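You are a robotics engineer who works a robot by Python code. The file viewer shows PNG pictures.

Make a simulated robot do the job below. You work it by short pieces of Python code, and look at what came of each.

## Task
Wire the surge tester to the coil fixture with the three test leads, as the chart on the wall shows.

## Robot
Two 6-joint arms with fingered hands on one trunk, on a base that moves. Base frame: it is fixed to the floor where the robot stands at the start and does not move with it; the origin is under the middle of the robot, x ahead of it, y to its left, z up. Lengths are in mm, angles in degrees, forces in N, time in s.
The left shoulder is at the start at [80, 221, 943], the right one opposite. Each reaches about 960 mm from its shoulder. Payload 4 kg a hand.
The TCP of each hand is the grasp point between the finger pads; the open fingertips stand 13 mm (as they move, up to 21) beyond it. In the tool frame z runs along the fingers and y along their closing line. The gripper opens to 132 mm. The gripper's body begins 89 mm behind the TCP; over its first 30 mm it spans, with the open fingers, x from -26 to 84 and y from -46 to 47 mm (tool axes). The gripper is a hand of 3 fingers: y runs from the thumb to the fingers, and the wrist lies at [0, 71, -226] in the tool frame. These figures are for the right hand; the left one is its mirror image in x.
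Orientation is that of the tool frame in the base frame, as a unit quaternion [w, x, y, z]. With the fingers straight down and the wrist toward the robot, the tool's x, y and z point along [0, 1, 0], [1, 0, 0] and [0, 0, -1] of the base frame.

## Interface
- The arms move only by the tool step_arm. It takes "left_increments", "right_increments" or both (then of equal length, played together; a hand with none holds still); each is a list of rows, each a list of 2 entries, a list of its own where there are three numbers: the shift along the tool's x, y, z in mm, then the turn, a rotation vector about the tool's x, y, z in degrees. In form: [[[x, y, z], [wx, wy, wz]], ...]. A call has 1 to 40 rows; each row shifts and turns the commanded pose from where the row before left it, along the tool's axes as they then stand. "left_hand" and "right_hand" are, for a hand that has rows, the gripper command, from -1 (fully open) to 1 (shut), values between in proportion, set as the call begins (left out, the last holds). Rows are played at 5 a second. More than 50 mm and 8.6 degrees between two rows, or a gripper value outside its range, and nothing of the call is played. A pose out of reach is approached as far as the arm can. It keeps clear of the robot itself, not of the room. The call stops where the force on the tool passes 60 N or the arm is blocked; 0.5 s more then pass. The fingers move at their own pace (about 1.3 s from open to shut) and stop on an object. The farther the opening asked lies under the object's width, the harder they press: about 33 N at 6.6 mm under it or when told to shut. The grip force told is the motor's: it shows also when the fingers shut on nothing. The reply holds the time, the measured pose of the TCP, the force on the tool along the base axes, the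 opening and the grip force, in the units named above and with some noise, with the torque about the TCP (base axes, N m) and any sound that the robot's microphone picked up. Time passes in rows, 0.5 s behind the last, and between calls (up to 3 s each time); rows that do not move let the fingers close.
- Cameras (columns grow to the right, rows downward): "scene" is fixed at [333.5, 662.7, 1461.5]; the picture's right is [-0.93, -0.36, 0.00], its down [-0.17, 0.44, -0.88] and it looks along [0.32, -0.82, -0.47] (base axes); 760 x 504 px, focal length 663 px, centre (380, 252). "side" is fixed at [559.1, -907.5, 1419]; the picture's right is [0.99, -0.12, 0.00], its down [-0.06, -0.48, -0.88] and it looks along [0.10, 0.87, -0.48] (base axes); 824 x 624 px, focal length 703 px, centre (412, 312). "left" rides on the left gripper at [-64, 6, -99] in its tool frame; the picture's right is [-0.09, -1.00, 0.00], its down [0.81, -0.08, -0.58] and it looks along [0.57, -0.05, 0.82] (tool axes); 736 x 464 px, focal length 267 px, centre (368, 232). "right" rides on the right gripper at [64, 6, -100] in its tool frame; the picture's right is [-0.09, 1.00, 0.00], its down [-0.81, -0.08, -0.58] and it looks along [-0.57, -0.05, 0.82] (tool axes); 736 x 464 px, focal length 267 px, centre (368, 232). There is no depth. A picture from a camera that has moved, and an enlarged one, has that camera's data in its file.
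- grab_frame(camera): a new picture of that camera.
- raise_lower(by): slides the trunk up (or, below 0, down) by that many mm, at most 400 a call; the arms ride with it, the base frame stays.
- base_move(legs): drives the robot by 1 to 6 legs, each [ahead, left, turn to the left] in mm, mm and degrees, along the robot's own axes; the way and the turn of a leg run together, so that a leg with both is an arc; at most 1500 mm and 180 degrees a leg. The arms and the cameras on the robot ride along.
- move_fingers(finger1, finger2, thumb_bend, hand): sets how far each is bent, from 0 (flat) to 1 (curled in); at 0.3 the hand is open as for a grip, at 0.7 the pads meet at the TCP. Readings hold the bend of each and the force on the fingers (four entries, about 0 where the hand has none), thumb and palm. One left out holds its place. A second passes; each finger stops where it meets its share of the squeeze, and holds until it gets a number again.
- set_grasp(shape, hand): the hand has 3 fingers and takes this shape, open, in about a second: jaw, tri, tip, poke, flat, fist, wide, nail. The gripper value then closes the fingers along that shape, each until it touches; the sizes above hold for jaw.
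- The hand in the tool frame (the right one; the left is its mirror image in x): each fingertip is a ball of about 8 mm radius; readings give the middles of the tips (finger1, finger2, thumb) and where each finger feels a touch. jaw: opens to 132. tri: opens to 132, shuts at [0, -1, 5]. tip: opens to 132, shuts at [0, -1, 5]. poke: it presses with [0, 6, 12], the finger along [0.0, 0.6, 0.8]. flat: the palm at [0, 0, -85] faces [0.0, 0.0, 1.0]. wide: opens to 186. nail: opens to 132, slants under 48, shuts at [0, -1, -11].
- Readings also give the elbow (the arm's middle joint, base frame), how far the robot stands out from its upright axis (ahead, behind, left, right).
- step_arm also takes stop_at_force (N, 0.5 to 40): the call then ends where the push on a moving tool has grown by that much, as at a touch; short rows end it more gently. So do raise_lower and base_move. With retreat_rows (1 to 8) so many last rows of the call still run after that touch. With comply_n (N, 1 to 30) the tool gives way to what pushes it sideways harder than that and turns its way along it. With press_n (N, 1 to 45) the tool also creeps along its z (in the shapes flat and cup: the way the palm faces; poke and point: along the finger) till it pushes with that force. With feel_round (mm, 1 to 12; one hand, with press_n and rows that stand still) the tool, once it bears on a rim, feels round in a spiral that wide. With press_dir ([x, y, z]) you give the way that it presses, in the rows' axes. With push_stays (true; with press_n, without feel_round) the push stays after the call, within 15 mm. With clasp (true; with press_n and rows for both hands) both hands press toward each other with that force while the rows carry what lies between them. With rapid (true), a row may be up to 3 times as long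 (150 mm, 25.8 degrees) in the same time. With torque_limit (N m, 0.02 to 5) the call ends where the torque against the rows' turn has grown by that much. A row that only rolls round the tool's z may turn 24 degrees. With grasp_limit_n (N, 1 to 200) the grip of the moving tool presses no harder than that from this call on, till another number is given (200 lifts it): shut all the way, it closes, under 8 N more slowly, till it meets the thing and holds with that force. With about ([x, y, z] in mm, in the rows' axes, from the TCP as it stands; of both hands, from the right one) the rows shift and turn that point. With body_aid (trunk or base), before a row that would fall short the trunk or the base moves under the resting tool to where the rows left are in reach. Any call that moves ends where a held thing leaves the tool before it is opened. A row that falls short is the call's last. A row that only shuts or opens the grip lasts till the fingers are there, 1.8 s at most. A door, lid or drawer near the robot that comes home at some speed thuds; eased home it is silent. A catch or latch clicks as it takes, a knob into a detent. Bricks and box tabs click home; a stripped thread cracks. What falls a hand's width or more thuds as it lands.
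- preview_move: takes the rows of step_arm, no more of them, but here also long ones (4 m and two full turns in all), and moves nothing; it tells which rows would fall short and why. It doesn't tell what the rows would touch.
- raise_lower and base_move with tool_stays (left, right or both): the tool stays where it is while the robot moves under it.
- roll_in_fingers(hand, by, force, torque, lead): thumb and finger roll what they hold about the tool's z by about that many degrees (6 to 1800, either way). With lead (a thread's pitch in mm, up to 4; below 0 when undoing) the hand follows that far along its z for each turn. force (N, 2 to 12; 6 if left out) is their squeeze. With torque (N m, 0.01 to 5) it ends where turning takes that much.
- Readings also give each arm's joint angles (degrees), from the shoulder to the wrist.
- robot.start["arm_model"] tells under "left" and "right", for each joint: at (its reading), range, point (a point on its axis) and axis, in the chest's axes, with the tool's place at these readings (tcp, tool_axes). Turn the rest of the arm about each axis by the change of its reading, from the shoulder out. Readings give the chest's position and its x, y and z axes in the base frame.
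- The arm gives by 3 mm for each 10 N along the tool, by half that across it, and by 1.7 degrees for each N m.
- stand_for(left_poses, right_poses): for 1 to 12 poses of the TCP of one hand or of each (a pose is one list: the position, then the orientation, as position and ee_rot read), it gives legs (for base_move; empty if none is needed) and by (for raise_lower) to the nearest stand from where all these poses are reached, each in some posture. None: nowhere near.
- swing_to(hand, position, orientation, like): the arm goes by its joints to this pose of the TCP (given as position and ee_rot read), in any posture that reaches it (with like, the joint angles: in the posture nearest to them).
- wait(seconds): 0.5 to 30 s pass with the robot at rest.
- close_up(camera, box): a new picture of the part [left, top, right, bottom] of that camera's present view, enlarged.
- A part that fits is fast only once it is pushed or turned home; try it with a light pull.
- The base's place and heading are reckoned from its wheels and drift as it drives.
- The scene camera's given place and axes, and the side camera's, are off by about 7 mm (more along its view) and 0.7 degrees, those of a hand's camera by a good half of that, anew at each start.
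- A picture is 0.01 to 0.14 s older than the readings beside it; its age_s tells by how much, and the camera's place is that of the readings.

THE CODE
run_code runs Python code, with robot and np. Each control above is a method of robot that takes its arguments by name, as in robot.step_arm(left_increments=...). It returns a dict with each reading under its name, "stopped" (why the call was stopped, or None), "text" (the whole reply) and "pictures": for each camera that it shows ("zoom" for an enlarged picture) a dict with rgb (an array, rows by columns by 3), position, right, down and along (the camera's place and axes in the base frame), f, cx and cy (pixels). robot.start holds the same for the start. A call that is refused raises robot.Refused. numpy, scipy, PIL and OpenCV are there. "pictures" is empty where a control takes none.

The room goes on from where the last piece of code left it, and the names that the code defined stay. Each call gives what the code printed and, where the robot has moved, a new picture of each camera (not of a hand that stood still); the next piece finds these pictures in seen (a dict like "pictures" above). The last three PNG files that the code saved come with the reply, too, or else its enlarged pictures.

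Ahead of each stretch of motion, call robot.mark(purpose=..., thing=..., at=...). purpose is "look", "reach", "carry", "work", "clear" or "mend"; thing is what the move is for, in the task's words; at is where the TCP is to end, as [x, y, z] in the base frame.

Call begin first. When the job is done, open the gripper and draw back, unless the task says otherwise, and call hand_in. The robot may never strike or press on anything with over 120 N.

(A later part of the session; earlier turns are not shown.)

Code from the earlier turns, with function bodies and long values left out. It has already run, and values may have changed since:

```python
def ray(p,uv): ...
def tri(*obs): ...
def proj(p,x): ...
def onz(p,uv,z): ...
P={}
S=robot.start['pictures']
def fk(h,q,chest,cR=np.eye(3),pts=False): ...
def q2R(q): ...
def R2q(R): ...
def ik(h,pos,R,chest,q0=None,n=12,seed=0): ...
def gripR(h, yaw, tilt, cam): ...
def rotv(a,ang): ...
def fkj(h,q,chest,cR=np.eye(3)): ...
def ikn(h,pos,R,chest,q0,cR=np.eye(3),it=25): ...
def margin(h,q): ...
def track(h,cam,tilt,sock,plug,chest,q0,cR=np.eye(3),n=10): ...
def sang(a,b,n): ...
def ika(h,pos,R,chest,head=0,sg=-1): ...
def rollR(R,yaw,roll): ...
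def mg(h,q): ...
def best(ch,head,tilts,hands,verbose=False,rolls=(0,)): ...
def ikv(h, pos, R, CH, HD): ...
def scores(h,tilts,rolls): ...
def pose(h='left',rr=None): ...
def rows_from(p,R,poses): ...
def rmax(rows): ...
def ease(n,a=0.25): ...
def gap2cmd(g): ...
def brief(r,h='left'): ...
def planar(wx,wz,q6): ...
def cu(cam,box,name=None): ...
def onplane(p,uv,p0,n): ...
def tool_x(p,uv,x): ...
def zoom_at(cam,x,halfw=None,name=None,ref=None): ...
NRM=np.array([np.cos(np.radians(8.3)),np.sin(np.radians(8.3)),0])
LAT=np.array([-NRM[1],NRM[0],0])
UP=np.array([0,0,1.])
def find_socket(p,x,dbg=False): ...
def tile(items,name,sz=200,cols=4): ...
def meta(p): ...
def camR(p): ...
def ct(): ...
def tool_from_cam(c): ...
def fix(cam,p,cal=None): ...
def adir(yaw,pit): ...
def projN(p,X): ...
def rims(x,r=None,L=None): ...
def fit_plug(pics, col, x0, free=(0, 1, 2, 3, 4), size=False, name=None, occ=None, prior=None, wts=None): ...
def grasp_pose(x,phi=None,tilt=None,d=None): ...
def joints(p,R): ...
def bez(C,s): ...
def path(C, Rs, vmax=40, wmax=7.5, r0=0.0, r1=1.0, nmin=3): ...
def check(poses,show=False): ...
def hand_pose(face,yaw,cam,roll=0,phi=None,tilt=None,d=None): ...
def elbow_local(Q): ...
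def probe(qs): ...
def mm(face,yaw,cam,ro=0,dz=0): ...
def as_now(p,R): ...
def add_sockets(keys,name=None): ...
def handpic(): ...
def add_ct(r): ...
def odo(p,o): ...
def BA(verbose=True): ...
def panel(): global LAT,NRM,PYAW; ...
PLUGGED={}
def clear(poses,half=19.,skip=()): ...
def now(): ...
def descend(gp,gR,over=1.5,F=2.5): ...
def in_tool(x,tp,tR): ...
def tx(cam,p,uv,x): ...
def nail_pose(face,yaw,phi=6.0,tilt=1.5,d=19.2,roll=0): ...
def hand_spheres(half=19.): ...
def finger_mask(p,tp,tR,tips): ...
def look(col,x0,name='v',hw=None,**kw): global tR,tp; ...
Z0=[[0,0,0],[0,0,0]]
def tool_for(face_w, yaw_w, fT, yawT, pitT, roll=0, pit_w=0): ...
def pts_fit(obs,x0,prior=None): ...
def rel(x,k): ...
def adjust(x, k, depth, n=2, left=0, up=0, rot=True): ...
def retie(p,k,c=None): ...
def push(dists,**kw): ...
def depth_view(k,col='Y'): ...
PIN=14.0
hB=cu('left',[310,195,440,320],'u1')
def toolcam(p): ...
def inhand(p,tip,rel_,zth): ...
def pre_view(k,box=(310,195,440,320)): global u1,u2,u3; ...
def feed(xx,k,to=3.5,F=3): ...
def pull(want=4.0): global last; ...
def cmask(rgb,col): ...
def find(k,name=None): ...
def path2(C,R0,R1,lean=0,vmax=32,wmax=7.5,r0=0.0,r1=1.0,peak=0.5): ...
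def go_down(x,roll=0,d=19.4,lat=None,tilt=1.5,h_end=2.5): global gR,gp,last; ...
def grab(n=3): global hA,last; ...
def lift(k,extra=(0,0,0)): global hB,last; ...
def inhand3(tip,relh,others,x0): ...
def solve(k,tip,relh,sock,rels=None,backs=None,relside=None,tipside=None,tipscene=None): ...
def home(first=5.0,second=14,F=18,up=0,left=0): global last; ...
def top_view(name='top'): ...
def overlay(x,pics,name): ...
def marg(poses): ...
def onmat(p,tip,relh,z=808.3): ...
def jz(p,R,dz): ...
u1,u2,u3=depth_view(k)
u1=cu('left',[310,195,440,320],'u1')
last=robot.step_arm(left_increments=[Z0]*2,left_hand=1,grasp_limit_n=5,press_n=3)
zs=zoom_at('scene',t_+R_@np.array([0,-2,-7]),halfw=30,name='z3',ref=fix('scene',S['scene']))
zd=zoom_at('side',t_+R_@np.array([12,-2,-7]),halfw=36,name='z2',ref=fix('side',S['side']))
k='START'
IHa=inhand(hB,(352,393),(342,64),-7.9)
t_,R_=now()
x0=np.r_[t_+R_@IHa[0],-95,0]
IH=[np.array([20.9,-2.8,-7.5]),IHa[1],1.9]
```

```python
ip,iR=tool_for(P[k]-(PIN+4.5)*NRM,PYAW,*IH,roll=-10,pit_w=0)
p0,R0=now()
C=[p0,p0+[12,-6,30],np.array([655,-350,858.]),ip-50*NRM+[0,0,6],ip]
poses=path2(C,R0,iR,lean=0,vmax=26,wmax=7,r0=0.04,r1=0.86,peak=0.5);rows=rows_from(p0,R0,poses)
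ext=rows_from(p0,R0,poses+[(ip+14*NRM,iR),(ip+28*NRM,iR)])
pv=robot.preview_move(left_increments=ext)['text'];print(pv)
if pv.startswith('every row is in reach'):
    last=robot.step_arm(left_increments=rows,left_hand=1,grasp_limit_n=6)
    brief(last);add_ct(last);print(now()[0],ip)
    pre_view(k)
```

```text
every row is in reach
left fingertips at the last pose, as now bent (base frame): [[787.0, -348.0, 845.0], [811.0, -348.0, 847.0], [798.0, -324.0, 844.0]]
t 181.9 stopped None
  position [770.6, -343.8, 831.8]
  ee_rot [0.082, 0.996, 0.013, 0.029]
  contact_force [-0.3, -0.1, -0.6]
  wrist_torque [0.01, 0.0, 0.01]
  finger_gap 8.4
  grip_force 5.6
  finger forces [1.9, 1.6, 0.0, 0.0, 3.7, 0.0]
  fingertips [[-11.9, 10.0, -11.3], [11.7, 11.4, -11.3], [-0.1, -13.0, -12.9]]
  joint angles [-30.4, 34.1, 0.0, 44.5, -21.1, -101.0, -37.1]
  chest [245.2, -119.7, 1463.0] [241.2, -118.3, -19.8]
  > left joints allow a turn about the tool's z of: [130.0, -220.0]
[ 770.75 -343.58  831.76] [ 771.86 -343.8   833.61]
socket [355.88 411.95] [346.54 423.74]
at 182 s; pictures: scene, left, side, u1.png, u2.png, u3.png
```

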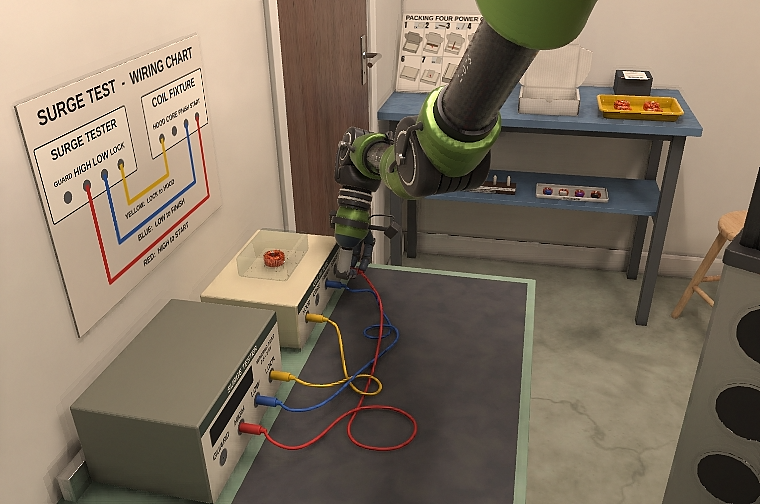

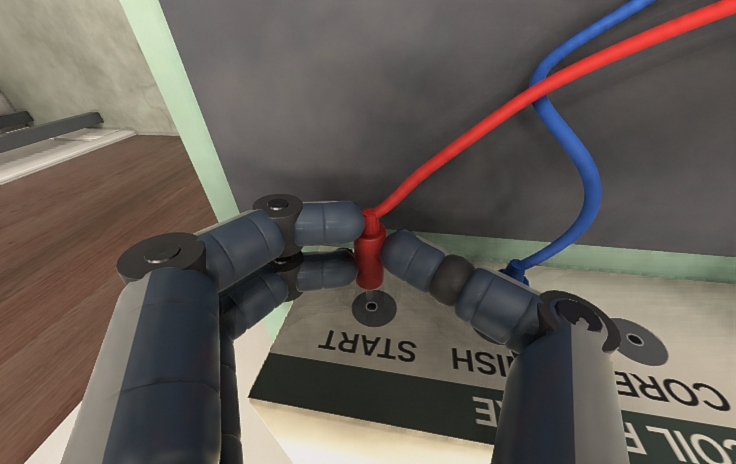

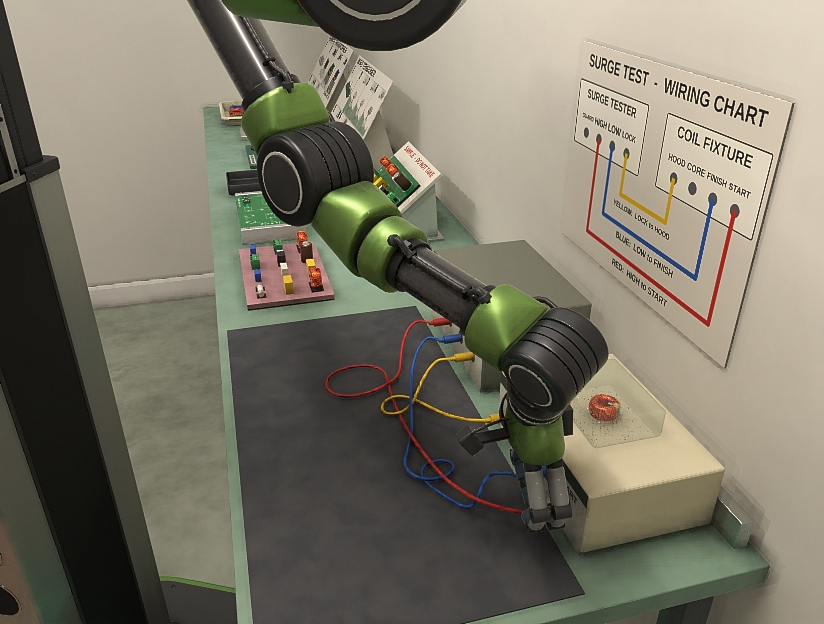

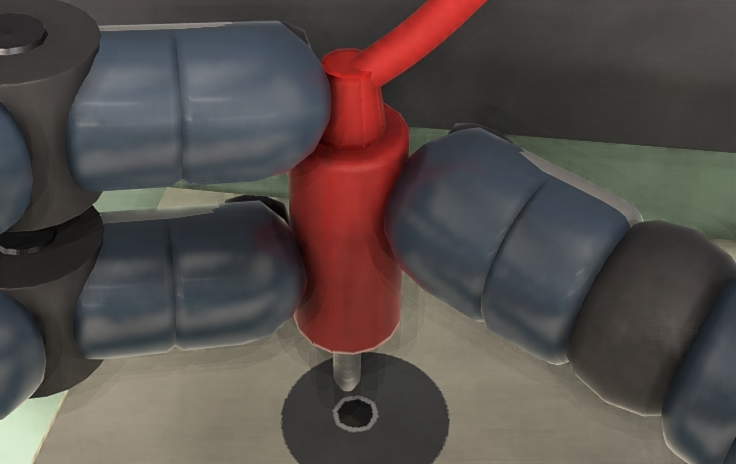

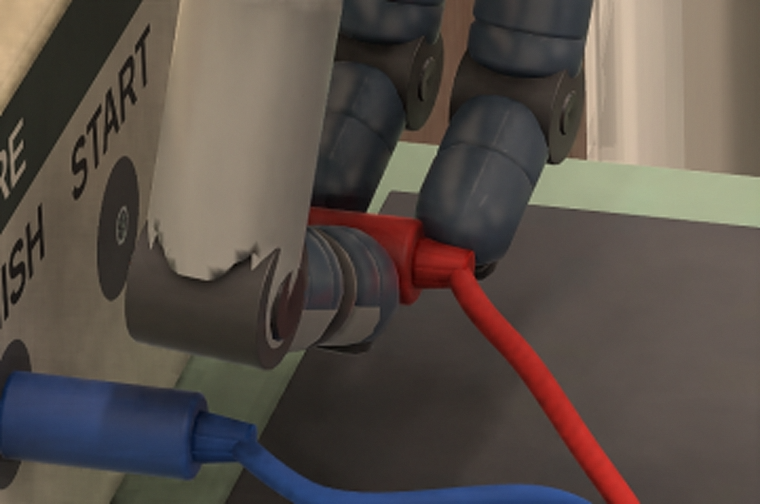

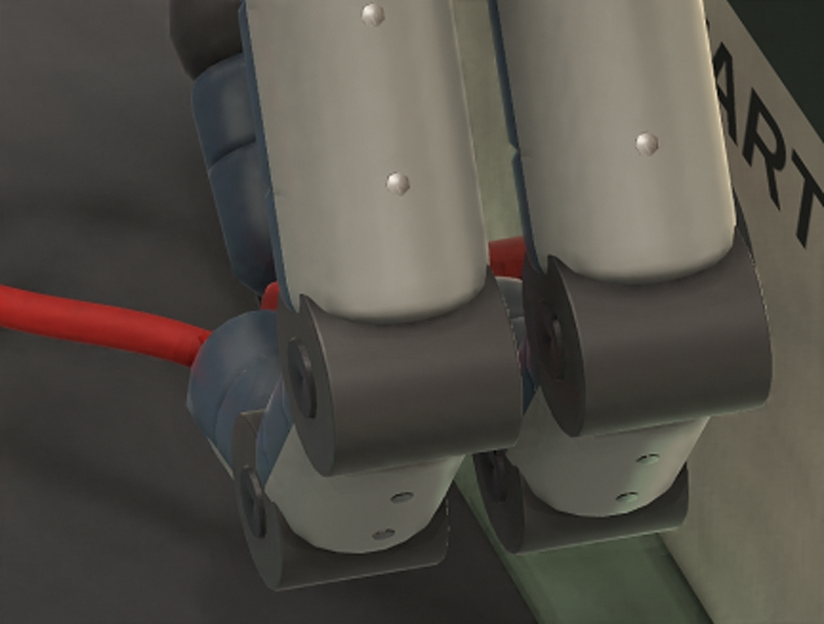

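```python
print('socket in scene',proj(fix('scene',u2),P[k]))
xx=solve(k,(347,391),(346,62),(355.9,412.3),rels=(471,267))
overlay(xx,[retie(u1,k,(355.9,412.3)),fix('scene',u2)],'o');top_view()
```

```text
socket in scene [121.85 225.42]
camera shift [ 1.   -0.91  1.35]
[ 792.52 -339.91  841.19    7.01    1.04] [-0.    0.   -0.03  0.17  0.21  0.17]
tip rel socket: in -4.3 left -1.1 up -0.2 | yaw err -1.2 pitch 1.0
in tool [22.21 -1.39 -8.59] [5.6  1.27]
camera shift [ 1.   -0.91  1.35]
at 182 s; pictures: o0.png, o1.png, top.png
```

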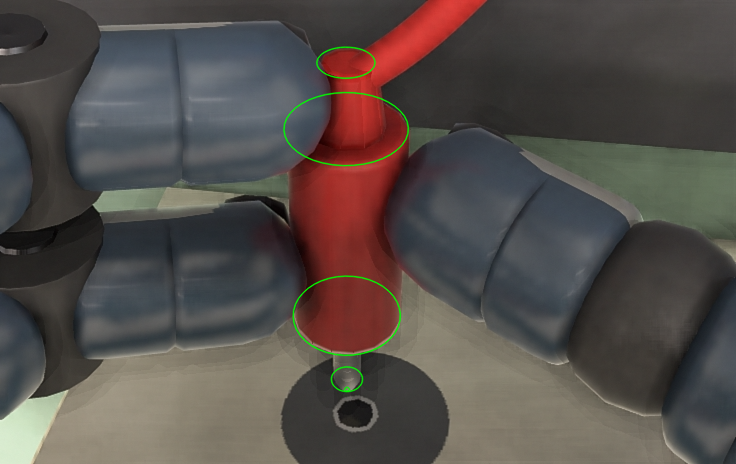

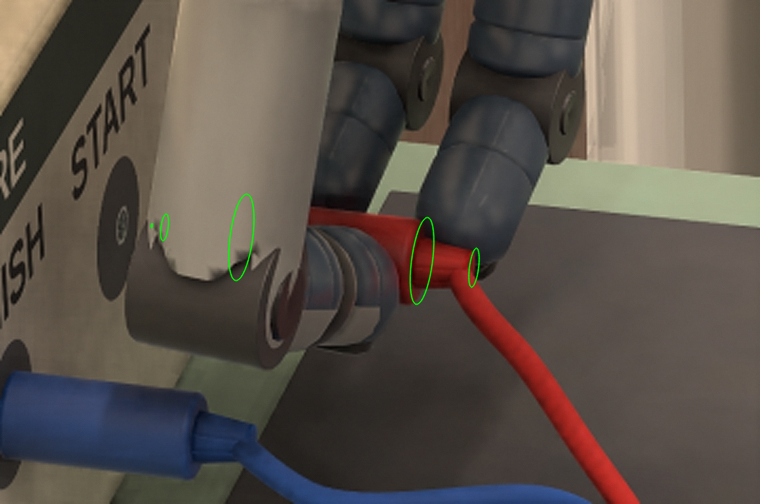

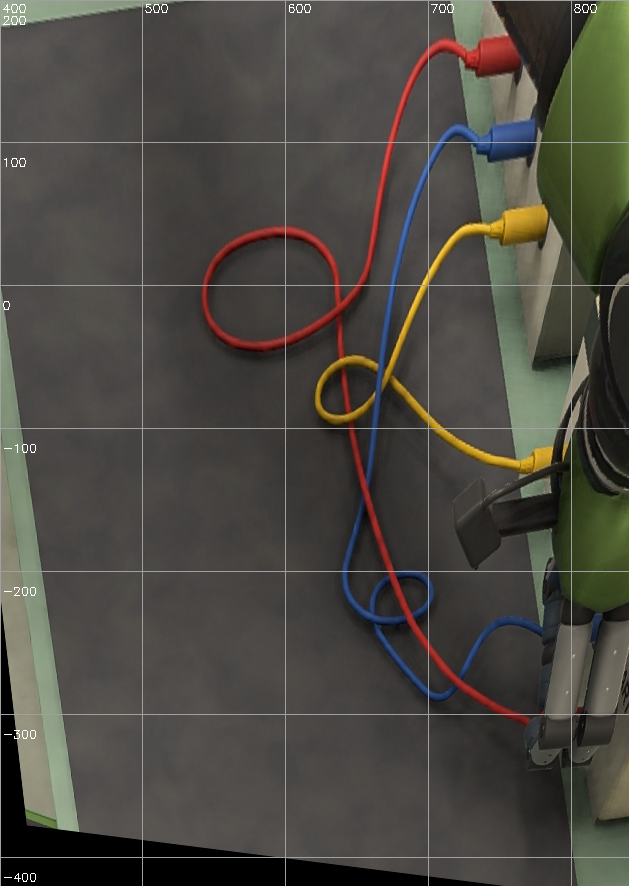

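```python
rows,ps=adjust(xx,k,-1.6,up=0.1)
last=robot.step_arm(left_increments=rows,stop_at_force=3);brief(last);add_ct(last);print(now()[0],ps[-1][0])
pre_view(k)
z=zoom_at('left',P[k],halfw=18,name='u3',ref=fix('left',handpic()))
```

```text
t 183.6 stopped None
  position [773.7, -342.7, 833.8]
  ee_rot [0.084, 0.996, 0.022, 0.02]
  contact_force [0.2, -0.1, 0.2]
  wrist_torque [0.0, -0.01, 0.01]
  finger_gap 8.4
  grip_force 6.1
  finger forces [2.0, 1.6, 0.1, 0.0, 3.7, 0.0]
  fingertips [[-11.9, 10.0, -11.3], [11.7, 11.4, -11.3], [-0.1, -13.0, -12.9]]
  joint angles [-29.8, 34.8, 0.0, 43.6, -20.0, -101.3, -37.0]
  chest [245.3, -119.8, 1463.0] [241.3, -118.3, -19.8]
  > left joints allow a turn about the tool's z of: [130.0, -210.0]
[ 774.51 -343.12  834.02] [ 773.24 -342.84  832.69]
socket [349.74 396.52] [349.17 390.85]
at 184 s; pictures: scene, side, u1.png, u2.png, u3.png
```

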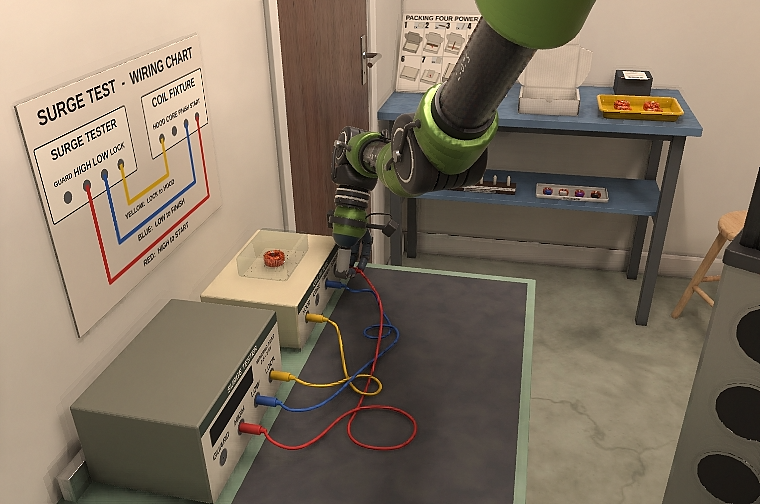

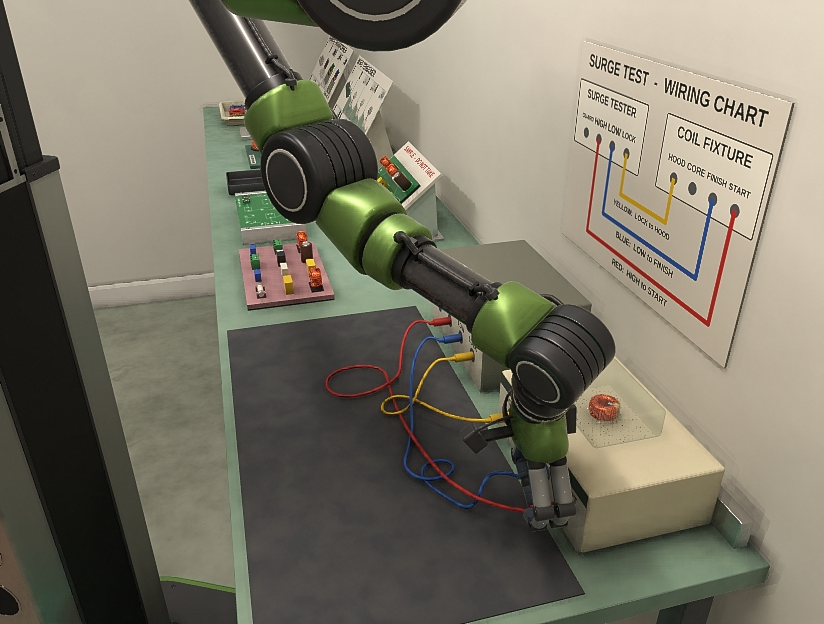

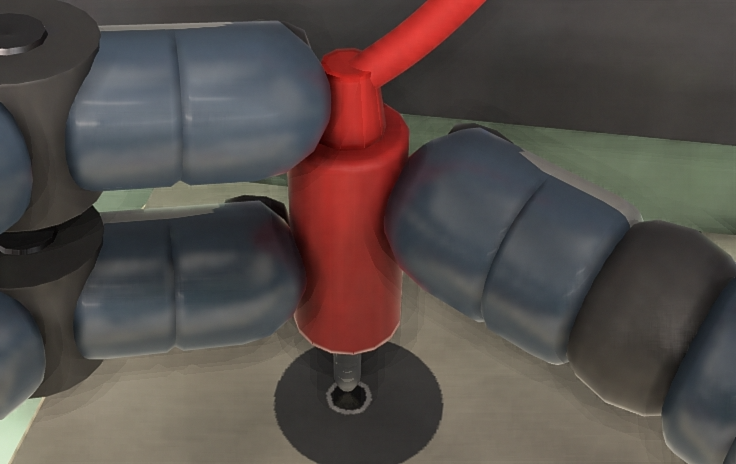

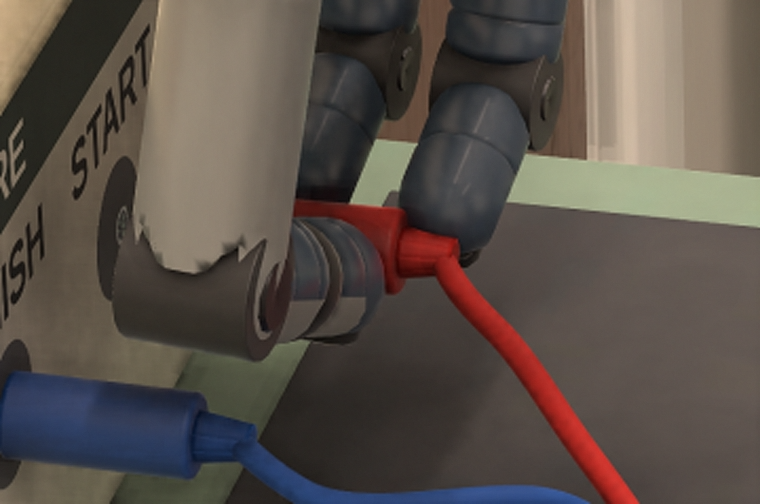

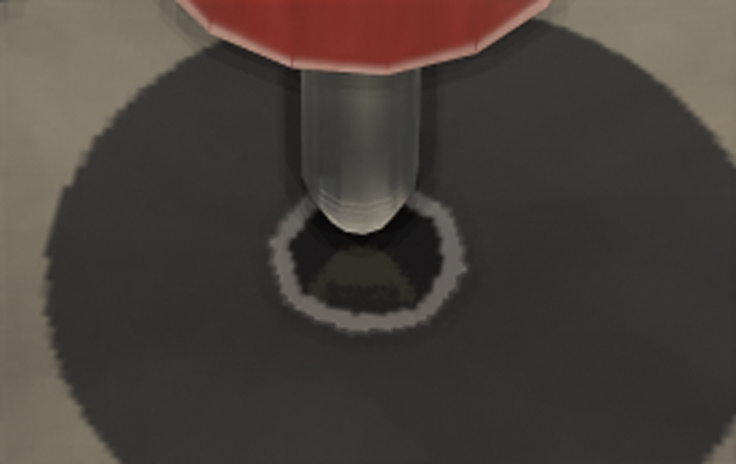

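```python
xx=solve(k,(347,391),(346,62),(349.5,396.5),rels=(455,255))
```

```text
camera shift [-0.42 -0.2  -0.54]
[ 794.93 -338.95  842.09    7.98   -0.52] [ 0.   -0.    0.03 -0.14 -0.17 -0.13]
tip rel socket: in -1.8 left -0.3 up 0.3 | yaw err -0.2 pitch -0.5
in tool [20.09 -2.37 -7.61] [5.58 1.73]
at 184 s; pictures: none, as the robot has not moved
```

```python
p0,R0=now();w=0.3*LAT-0.2*UP
ps=[(p0+w+s*NRM,R0) for s in (0.8,1.9,3.0,4.1,5.3)]
robot.mark(purpose='work',thing='red test lead',at=(p0+16*NRM).tolist())
last=robot.step_arm(left_increments=rows_from(p0,R0,ps),stop_at_force=3);brief(last);print(now()[0],ps[-1][0])
u1,u2,u3=depth_view(k)
```

```text
t 185.2 stopped None
  position [779.0, -340.5, 833.5]
  ee_rot [0.084, 0.996, 0.022, 0.02]
  contact_force [-2.3, 0.1, -0.1]
  wrist_torque [0.0, -0.01, -0.03]
  finger_gap 8.3
  grip_force 6.1
  finger forces [2.2, 2.5, 0.0, 0.1, 3.5, 0.0]
  fingertips [[-12.5, 10.9, -11.4], [11.7, 11.4, -11.3], [-0.1, -13.0, -12.9]]
  joint angles [-29.2, 35.7, 0.0, 42.1, -20.1, -100.4, -37.3]
  chest [244.7, -119.9, 1463.0] [241.2, -118.3, -19.8]
  > left joints allow a turn about the tool's z of: [130.0, -220.0]
[ 779.7  -340.57  834.14] [ 779.71 -342.07  833.82]
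relief end when home: scene [439.56 257.74] per mm [7.49 0.77] side [233.19 350.06]
at 185 s; pictures: scene, left, side, u1.png, u2.png, u3.png
```

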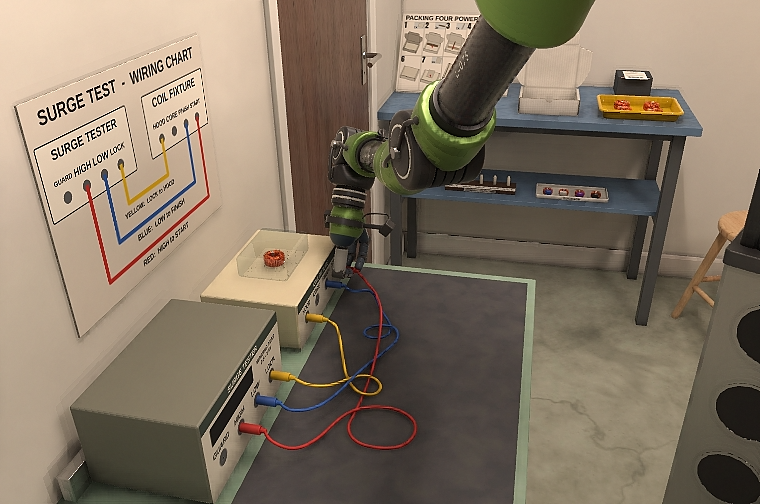

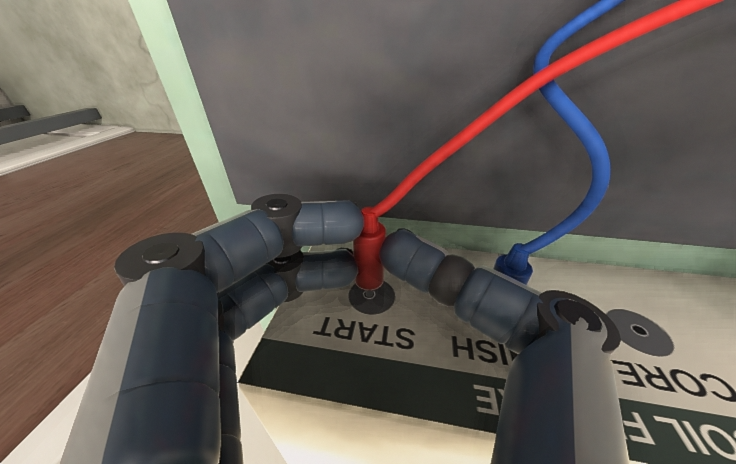

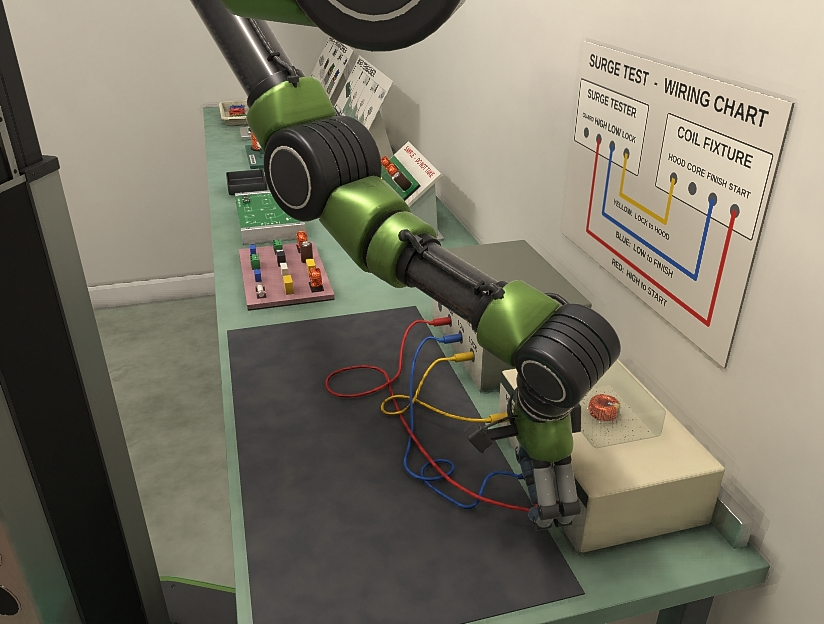

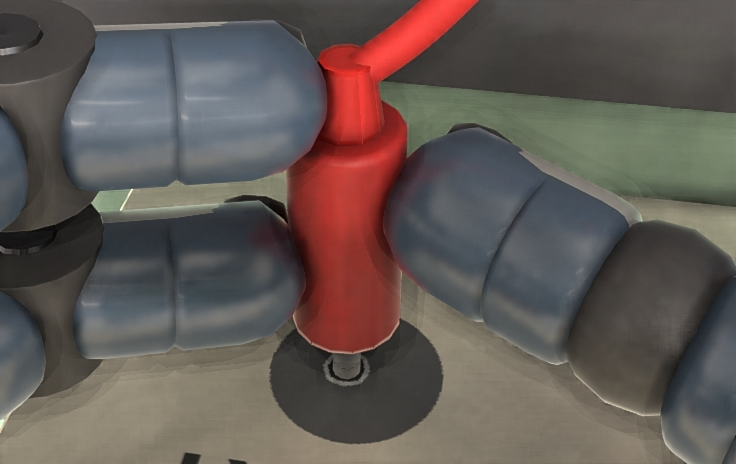

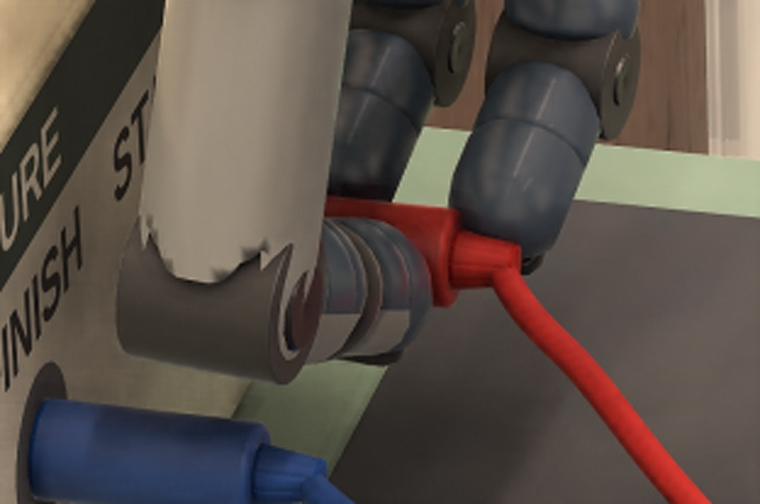

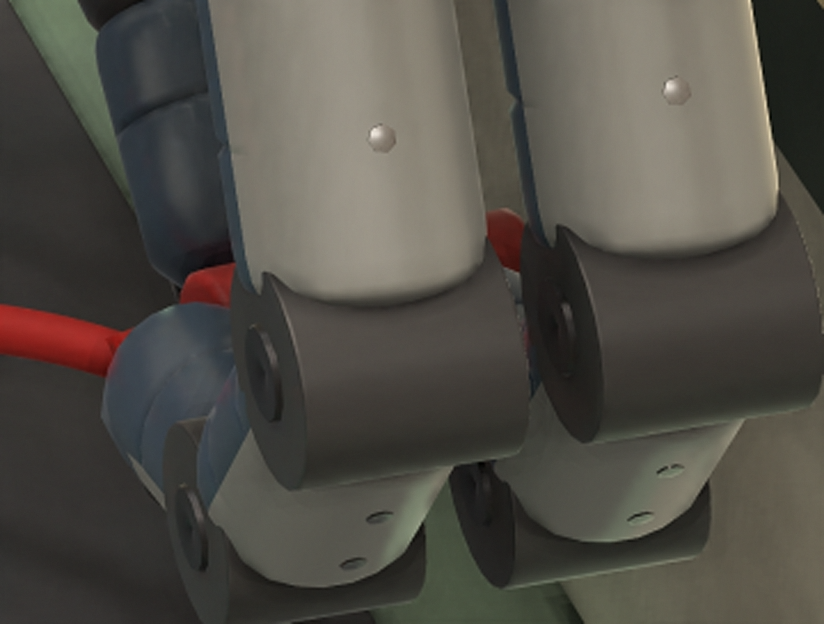

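```python
home(first=4.3,second=13.5,F=18,up=0.2,left=-0.2)
u1,u2,u3=depth_view(k)
```

```text
None [781.1, -340.7, 834.9] [-2.6, 0.4, -0.4]
t 188.4 stopped None
  position [790.7, -340.5, 834.0]
  ee_rot [0.083, 0.996, 0.021, 0.02]
  contact_force [-18.3, -2.7, 1.5]
  wrist_torque [0.04, -0.19, -0.03]
  finger_gap 6.8
  grip_force 16.5
  finger forces [11.2, 7.6, 0.0, 0.0, 12.5, 0.0]
  fingertips [[-12.5, 10.9, -11.4], [12.0, 10.2, -10.5], [-0.4, -11.2, -14.1]]
  joint angles [-28.1, 38.4, 0.0, 37.0, -20.4, -98.0, -37.9]
  chest [241.5, -120.9, 1462.8] [241.1, -118.3, -19.8]
  > left joints allow a turn about the tool's z of: [130.0, -40.0]
  > heard: snap
[ 791.42 -340.38  834.33]
relief end when home: scene [439.56 257.74] per mm [7.49 0.77] side [233.19 350.06]
at 188 s; pictures: scene, left, side, u1.png, u2.png, u3.png
```

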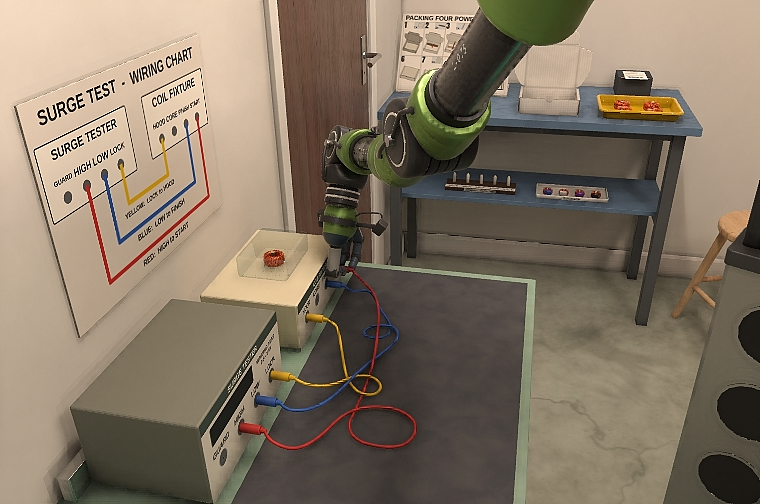

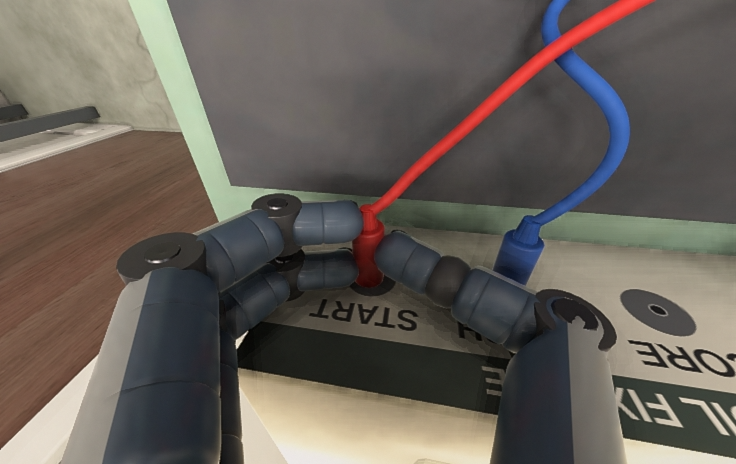

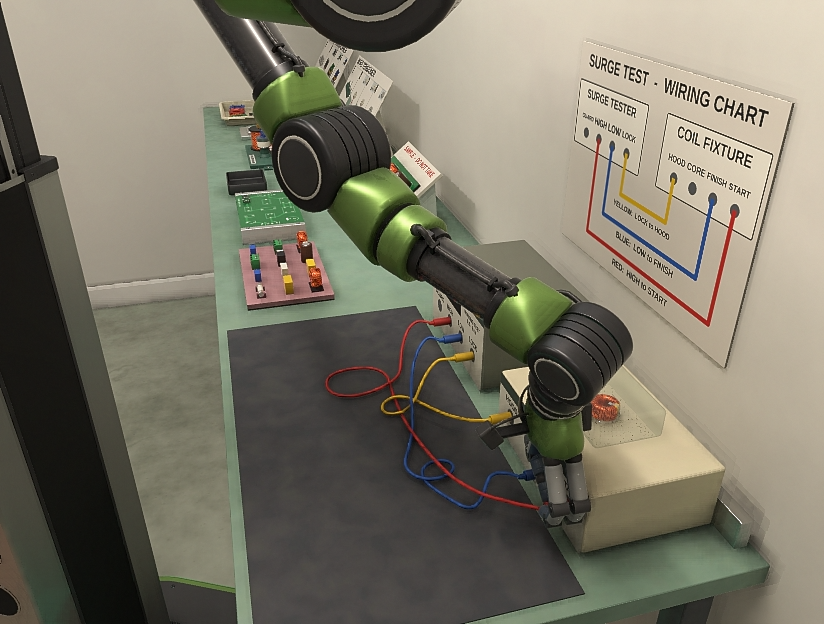

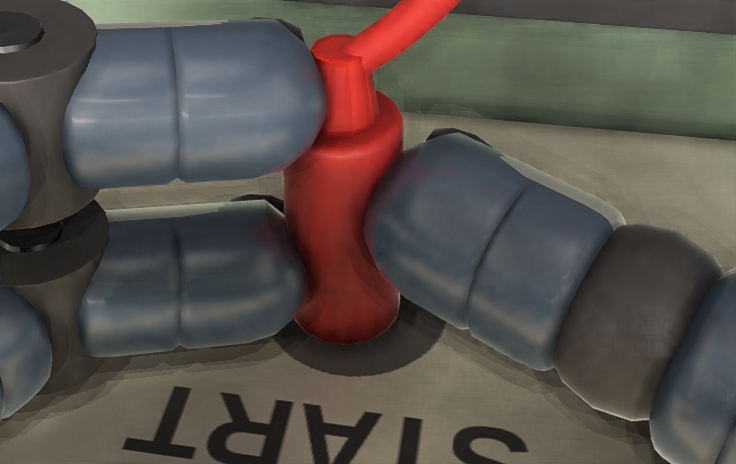

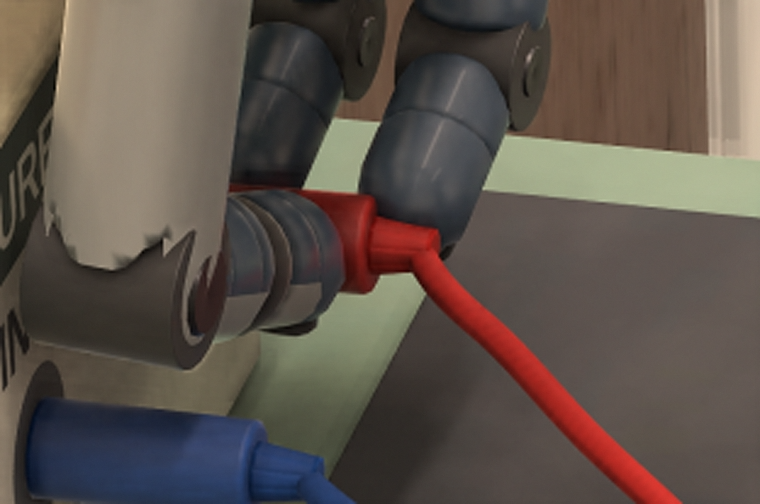

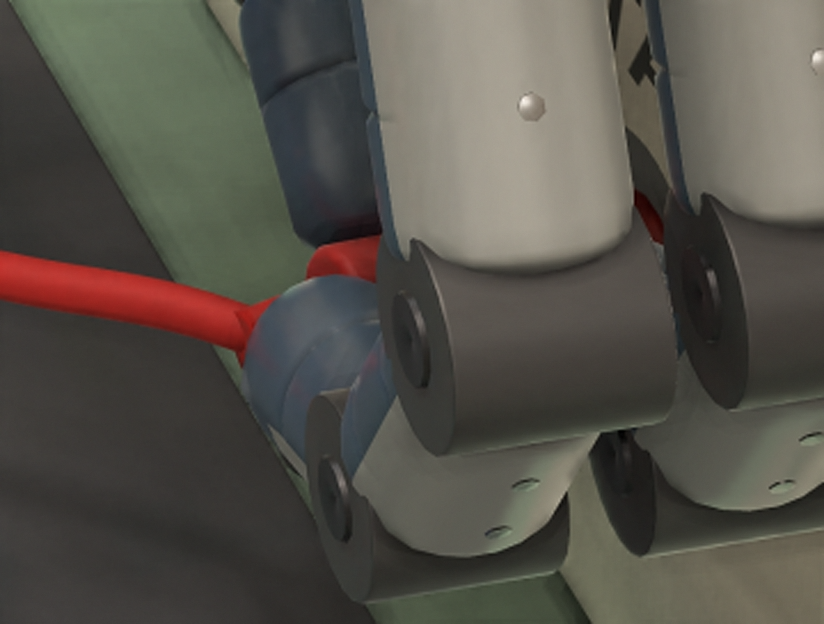

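```python
last=push([-2.5,-5,-7.0,-8.5,-9.5,-10.3,-10.3,-10.3],stop_at_force=23.5);brief(last)
u1,u2,u3=depth_view(k)
```

```text
t 190.1 stopped None
  position [789.4, -339.5, 833.9]
  ee_rot [0.086, 0.996, 0.023, 0.022]
  contact_force [5.2, 1.1, -0.1]
  wrist_torque [-0.01, 0.07, -0.03]
  finger_gap 6.8
  grip_force 16.3
  finger forces [5.3, 7.2, 0.0, 0.0, 12.1, 0.0]
  fingertips [[-11.9, 9.4, -11.0], [12.0, 10.2, -10.5], [-0.4, -11.2, -14.1]]
  joint angles [-28.5, 37.2, 0.0, 39.5, -20.4, -99.2, -37.5]
  chest [246.3, -119.7, 1461.8] [241.4, -118.2, -19.8]
  > left joints allow a turn about the tool's z of: [130.0, -220.0]
relief end when home: scene [439.56 257.74] per mm [7.49 0.77] side [233.19 350.06]
at 190 s; pictures: scene, side, u1.png, u2.png, u3.png
```

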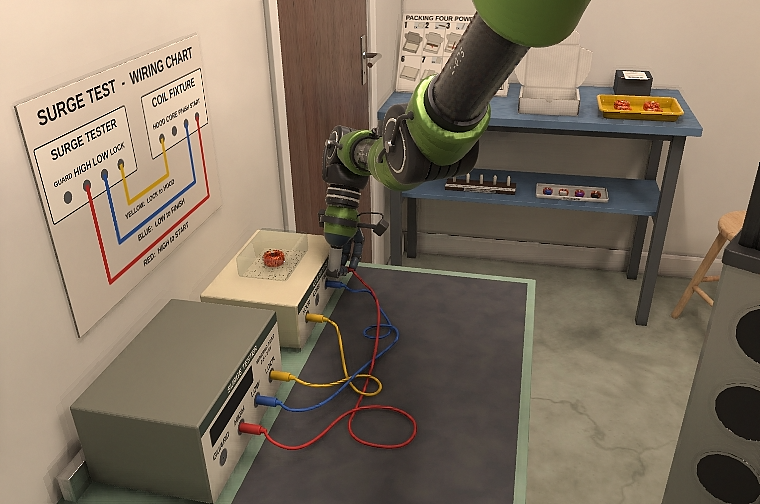

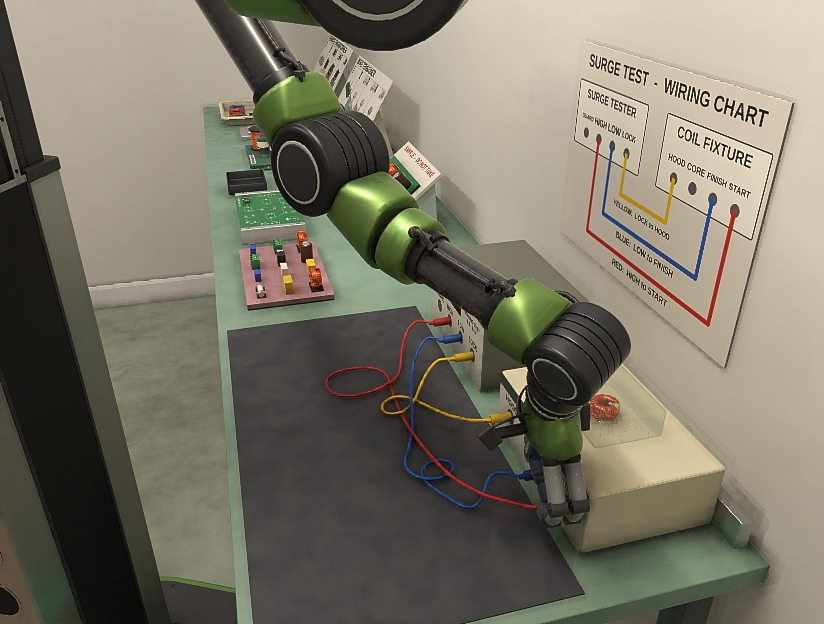

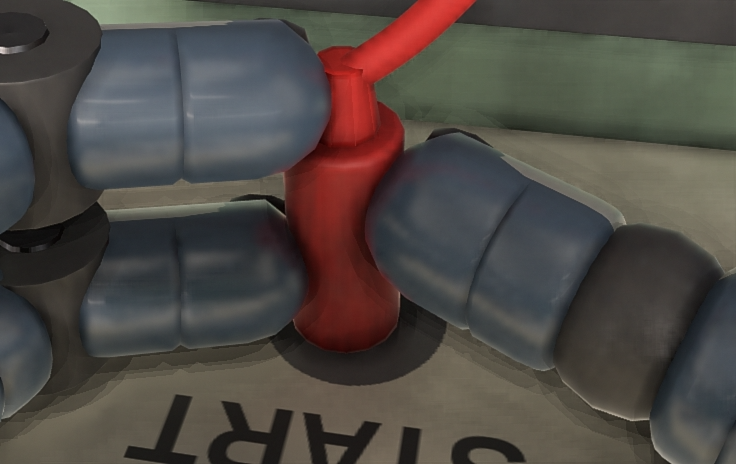

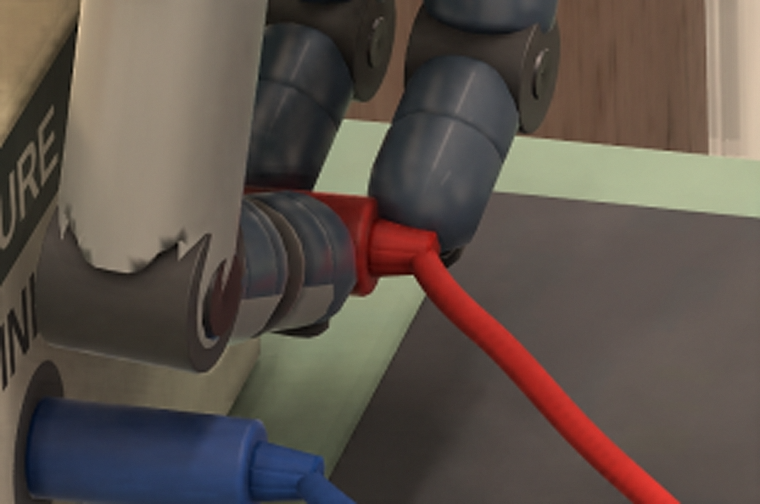

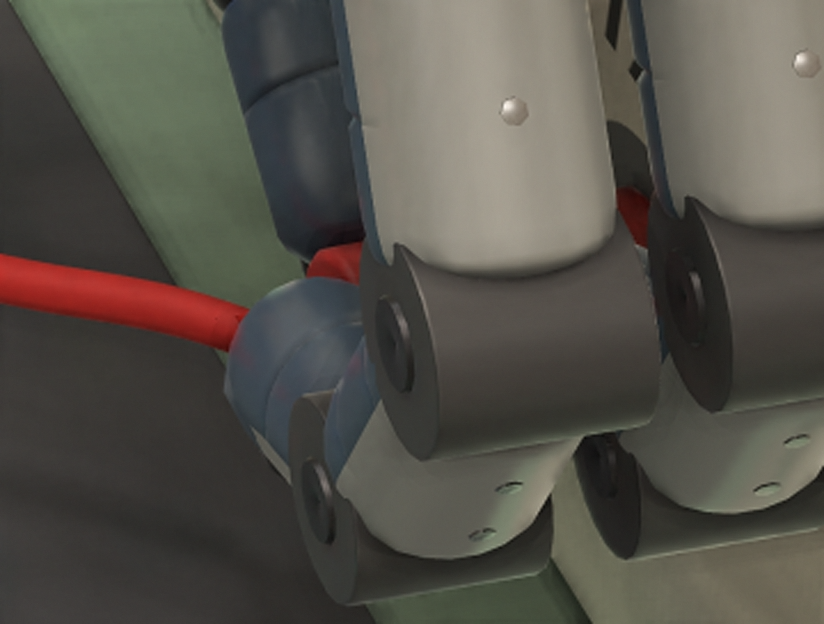

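```python
PLUGGED['START']='R'
pn,Rn=now()
fin=np.array([590,-330,960.])
robot.mark(purpose='clear',thing='red test lead',at=fin.tolist())
last=robot.step_arm(left_increments=rows_from(pn,Rn,[(pn+2.0*NRM,Rn)]*3),left_hand=gap2cmd(23));brief(last)
u1=cu('left',[310,195,440,320],'u1')
p0,R0=now();Rf=gripR('left',-55,2,-1)
C=[p0,p0+R0@[0,0,-48]-4*NRM,p0-35*NRM+[0,5,70],np.array([660,-335,945.]),fin]
poses=path2(C,R0,Rf,lean=0,vmax=30,wmax=7.5,r0=0.18,r1=0.97,peak=0.55)
check(poses,True);clear(poses,19.5);clear(poses[4:],45);rows=rows_from(p0,R0,poses);print(robot.preview_move(left_increments=rows)['text'])
```

```text
t 191.2 stopped None
  position [789.2, -341.3, 834.3]
  ee_rot [0.085, 0.996, 0.022, 0.02]
  contact_force [0.3, 0.6, -0.4]
  wrist_torque [-0.01, 0.03, 0.0]
  finger_gap 24.4
  grip_force 0.1
  finger forces [0.0, 0.1, 0.1, 0.1, 0.0, 0.0]
  fingertips [[-12.2, 20.1, -11.0], [12.1, 20.1, -10.9], [-0.5, -21.0, -11.9]]
  joint angles [-28.4, 37.3, 0.0, 39.3, -20.4, -99.2, -37.7]
  chest [246.6, -120.8, 1462.6] [241.1, -118.3, -19.8]
  > left joints allow a turn about the tool's z of: [130.0, -220.0]
n 14 margin 0 max step [3. 3. 9. 3. 6. 6.] end [ -53.   11.   99.  -43. -115.  -89.] min|q6| 101
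[ 788.29 -339.62  842.77] [ -28.   36.   42.  -20. -101.  -38.]
[ 780.87 -337.75  863.36] [ -29.   33.   51.  -21. -106.  -40.]
[ 768.99 -337.2   879.58] [ -30.   31.   58.  -23. -109.  -45.]
[ 756.17 -337.06  891.21] [ -32.   28.   63.  -26. -111.  -51.]
[ 742.45 -336.94  900.9 ] [ -33.   26.   68.  -29. -112.  -57.]
[ 727.82 -336.73  909.56] [ -35.   24.   73.  -32. -112.  -62.]
[ 712.24 -336.39  917.6 ] [ -37.   22.   77.  -34. -112.  -68.]
[ 695.65 -335.89  925.24] [ -39.   20.   81.  -36. -112.  -73.]
[ 677.94 -335.2   932.61] [ -42.   18.   85.  -38. -112.  -77.]
[ 658.97 -334.31  939.78] [ -44.   16.   89.  -40. -112.  -81.]
[ 638.48 -333.19  946.77] [ -47.   15.   92.  -41. -113.  -85.]
[ 616.4  -331.81  953.43] [ -49.   13.   96.  -42. -113.  -88.]
[ 597.97 -330.56  958.2 ] [ -52.   12.   98.  -43. -114.  -89.]
[ 590. -330.  960.] [ -53.   11.   99.  -43. -115.  -89.]
clearance {'mat': (42.4, 0), 'tester': (204.2, 2), 'fixture': (4.7, 0), 'hood': (30.4, 0), 'LOCK': (242.2, 0), 'HOOD': (90.9, 0), 'LOW': (297.8, 0), 'HIGH': (353.5, 1), 'FINISH': (11.5, 0), 'START': (7.5, 0)}
clearance {'mat': (98.5, 0), 'tester': (197.9, 0), 'fixture': (44.7, 0), 'hood': (59.7, 0), 'LOCK': (246.6, 0), 'HOOD': (115.4, 0), 'LOW': (299.2, 0), 'HIGH': (352.8, 0), 'FINISH': (53.1, 0), 'START': (70.5, 0)}
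every row is in reach
left fingertips at the last pose, as now bent (base frame): [[565.0, -331.0, 970.0], [579.0, -350.0, 970.0], [605.0, -317.0, 971.0]]
at 191 s; pictures: scene, left, side, u1.png
```

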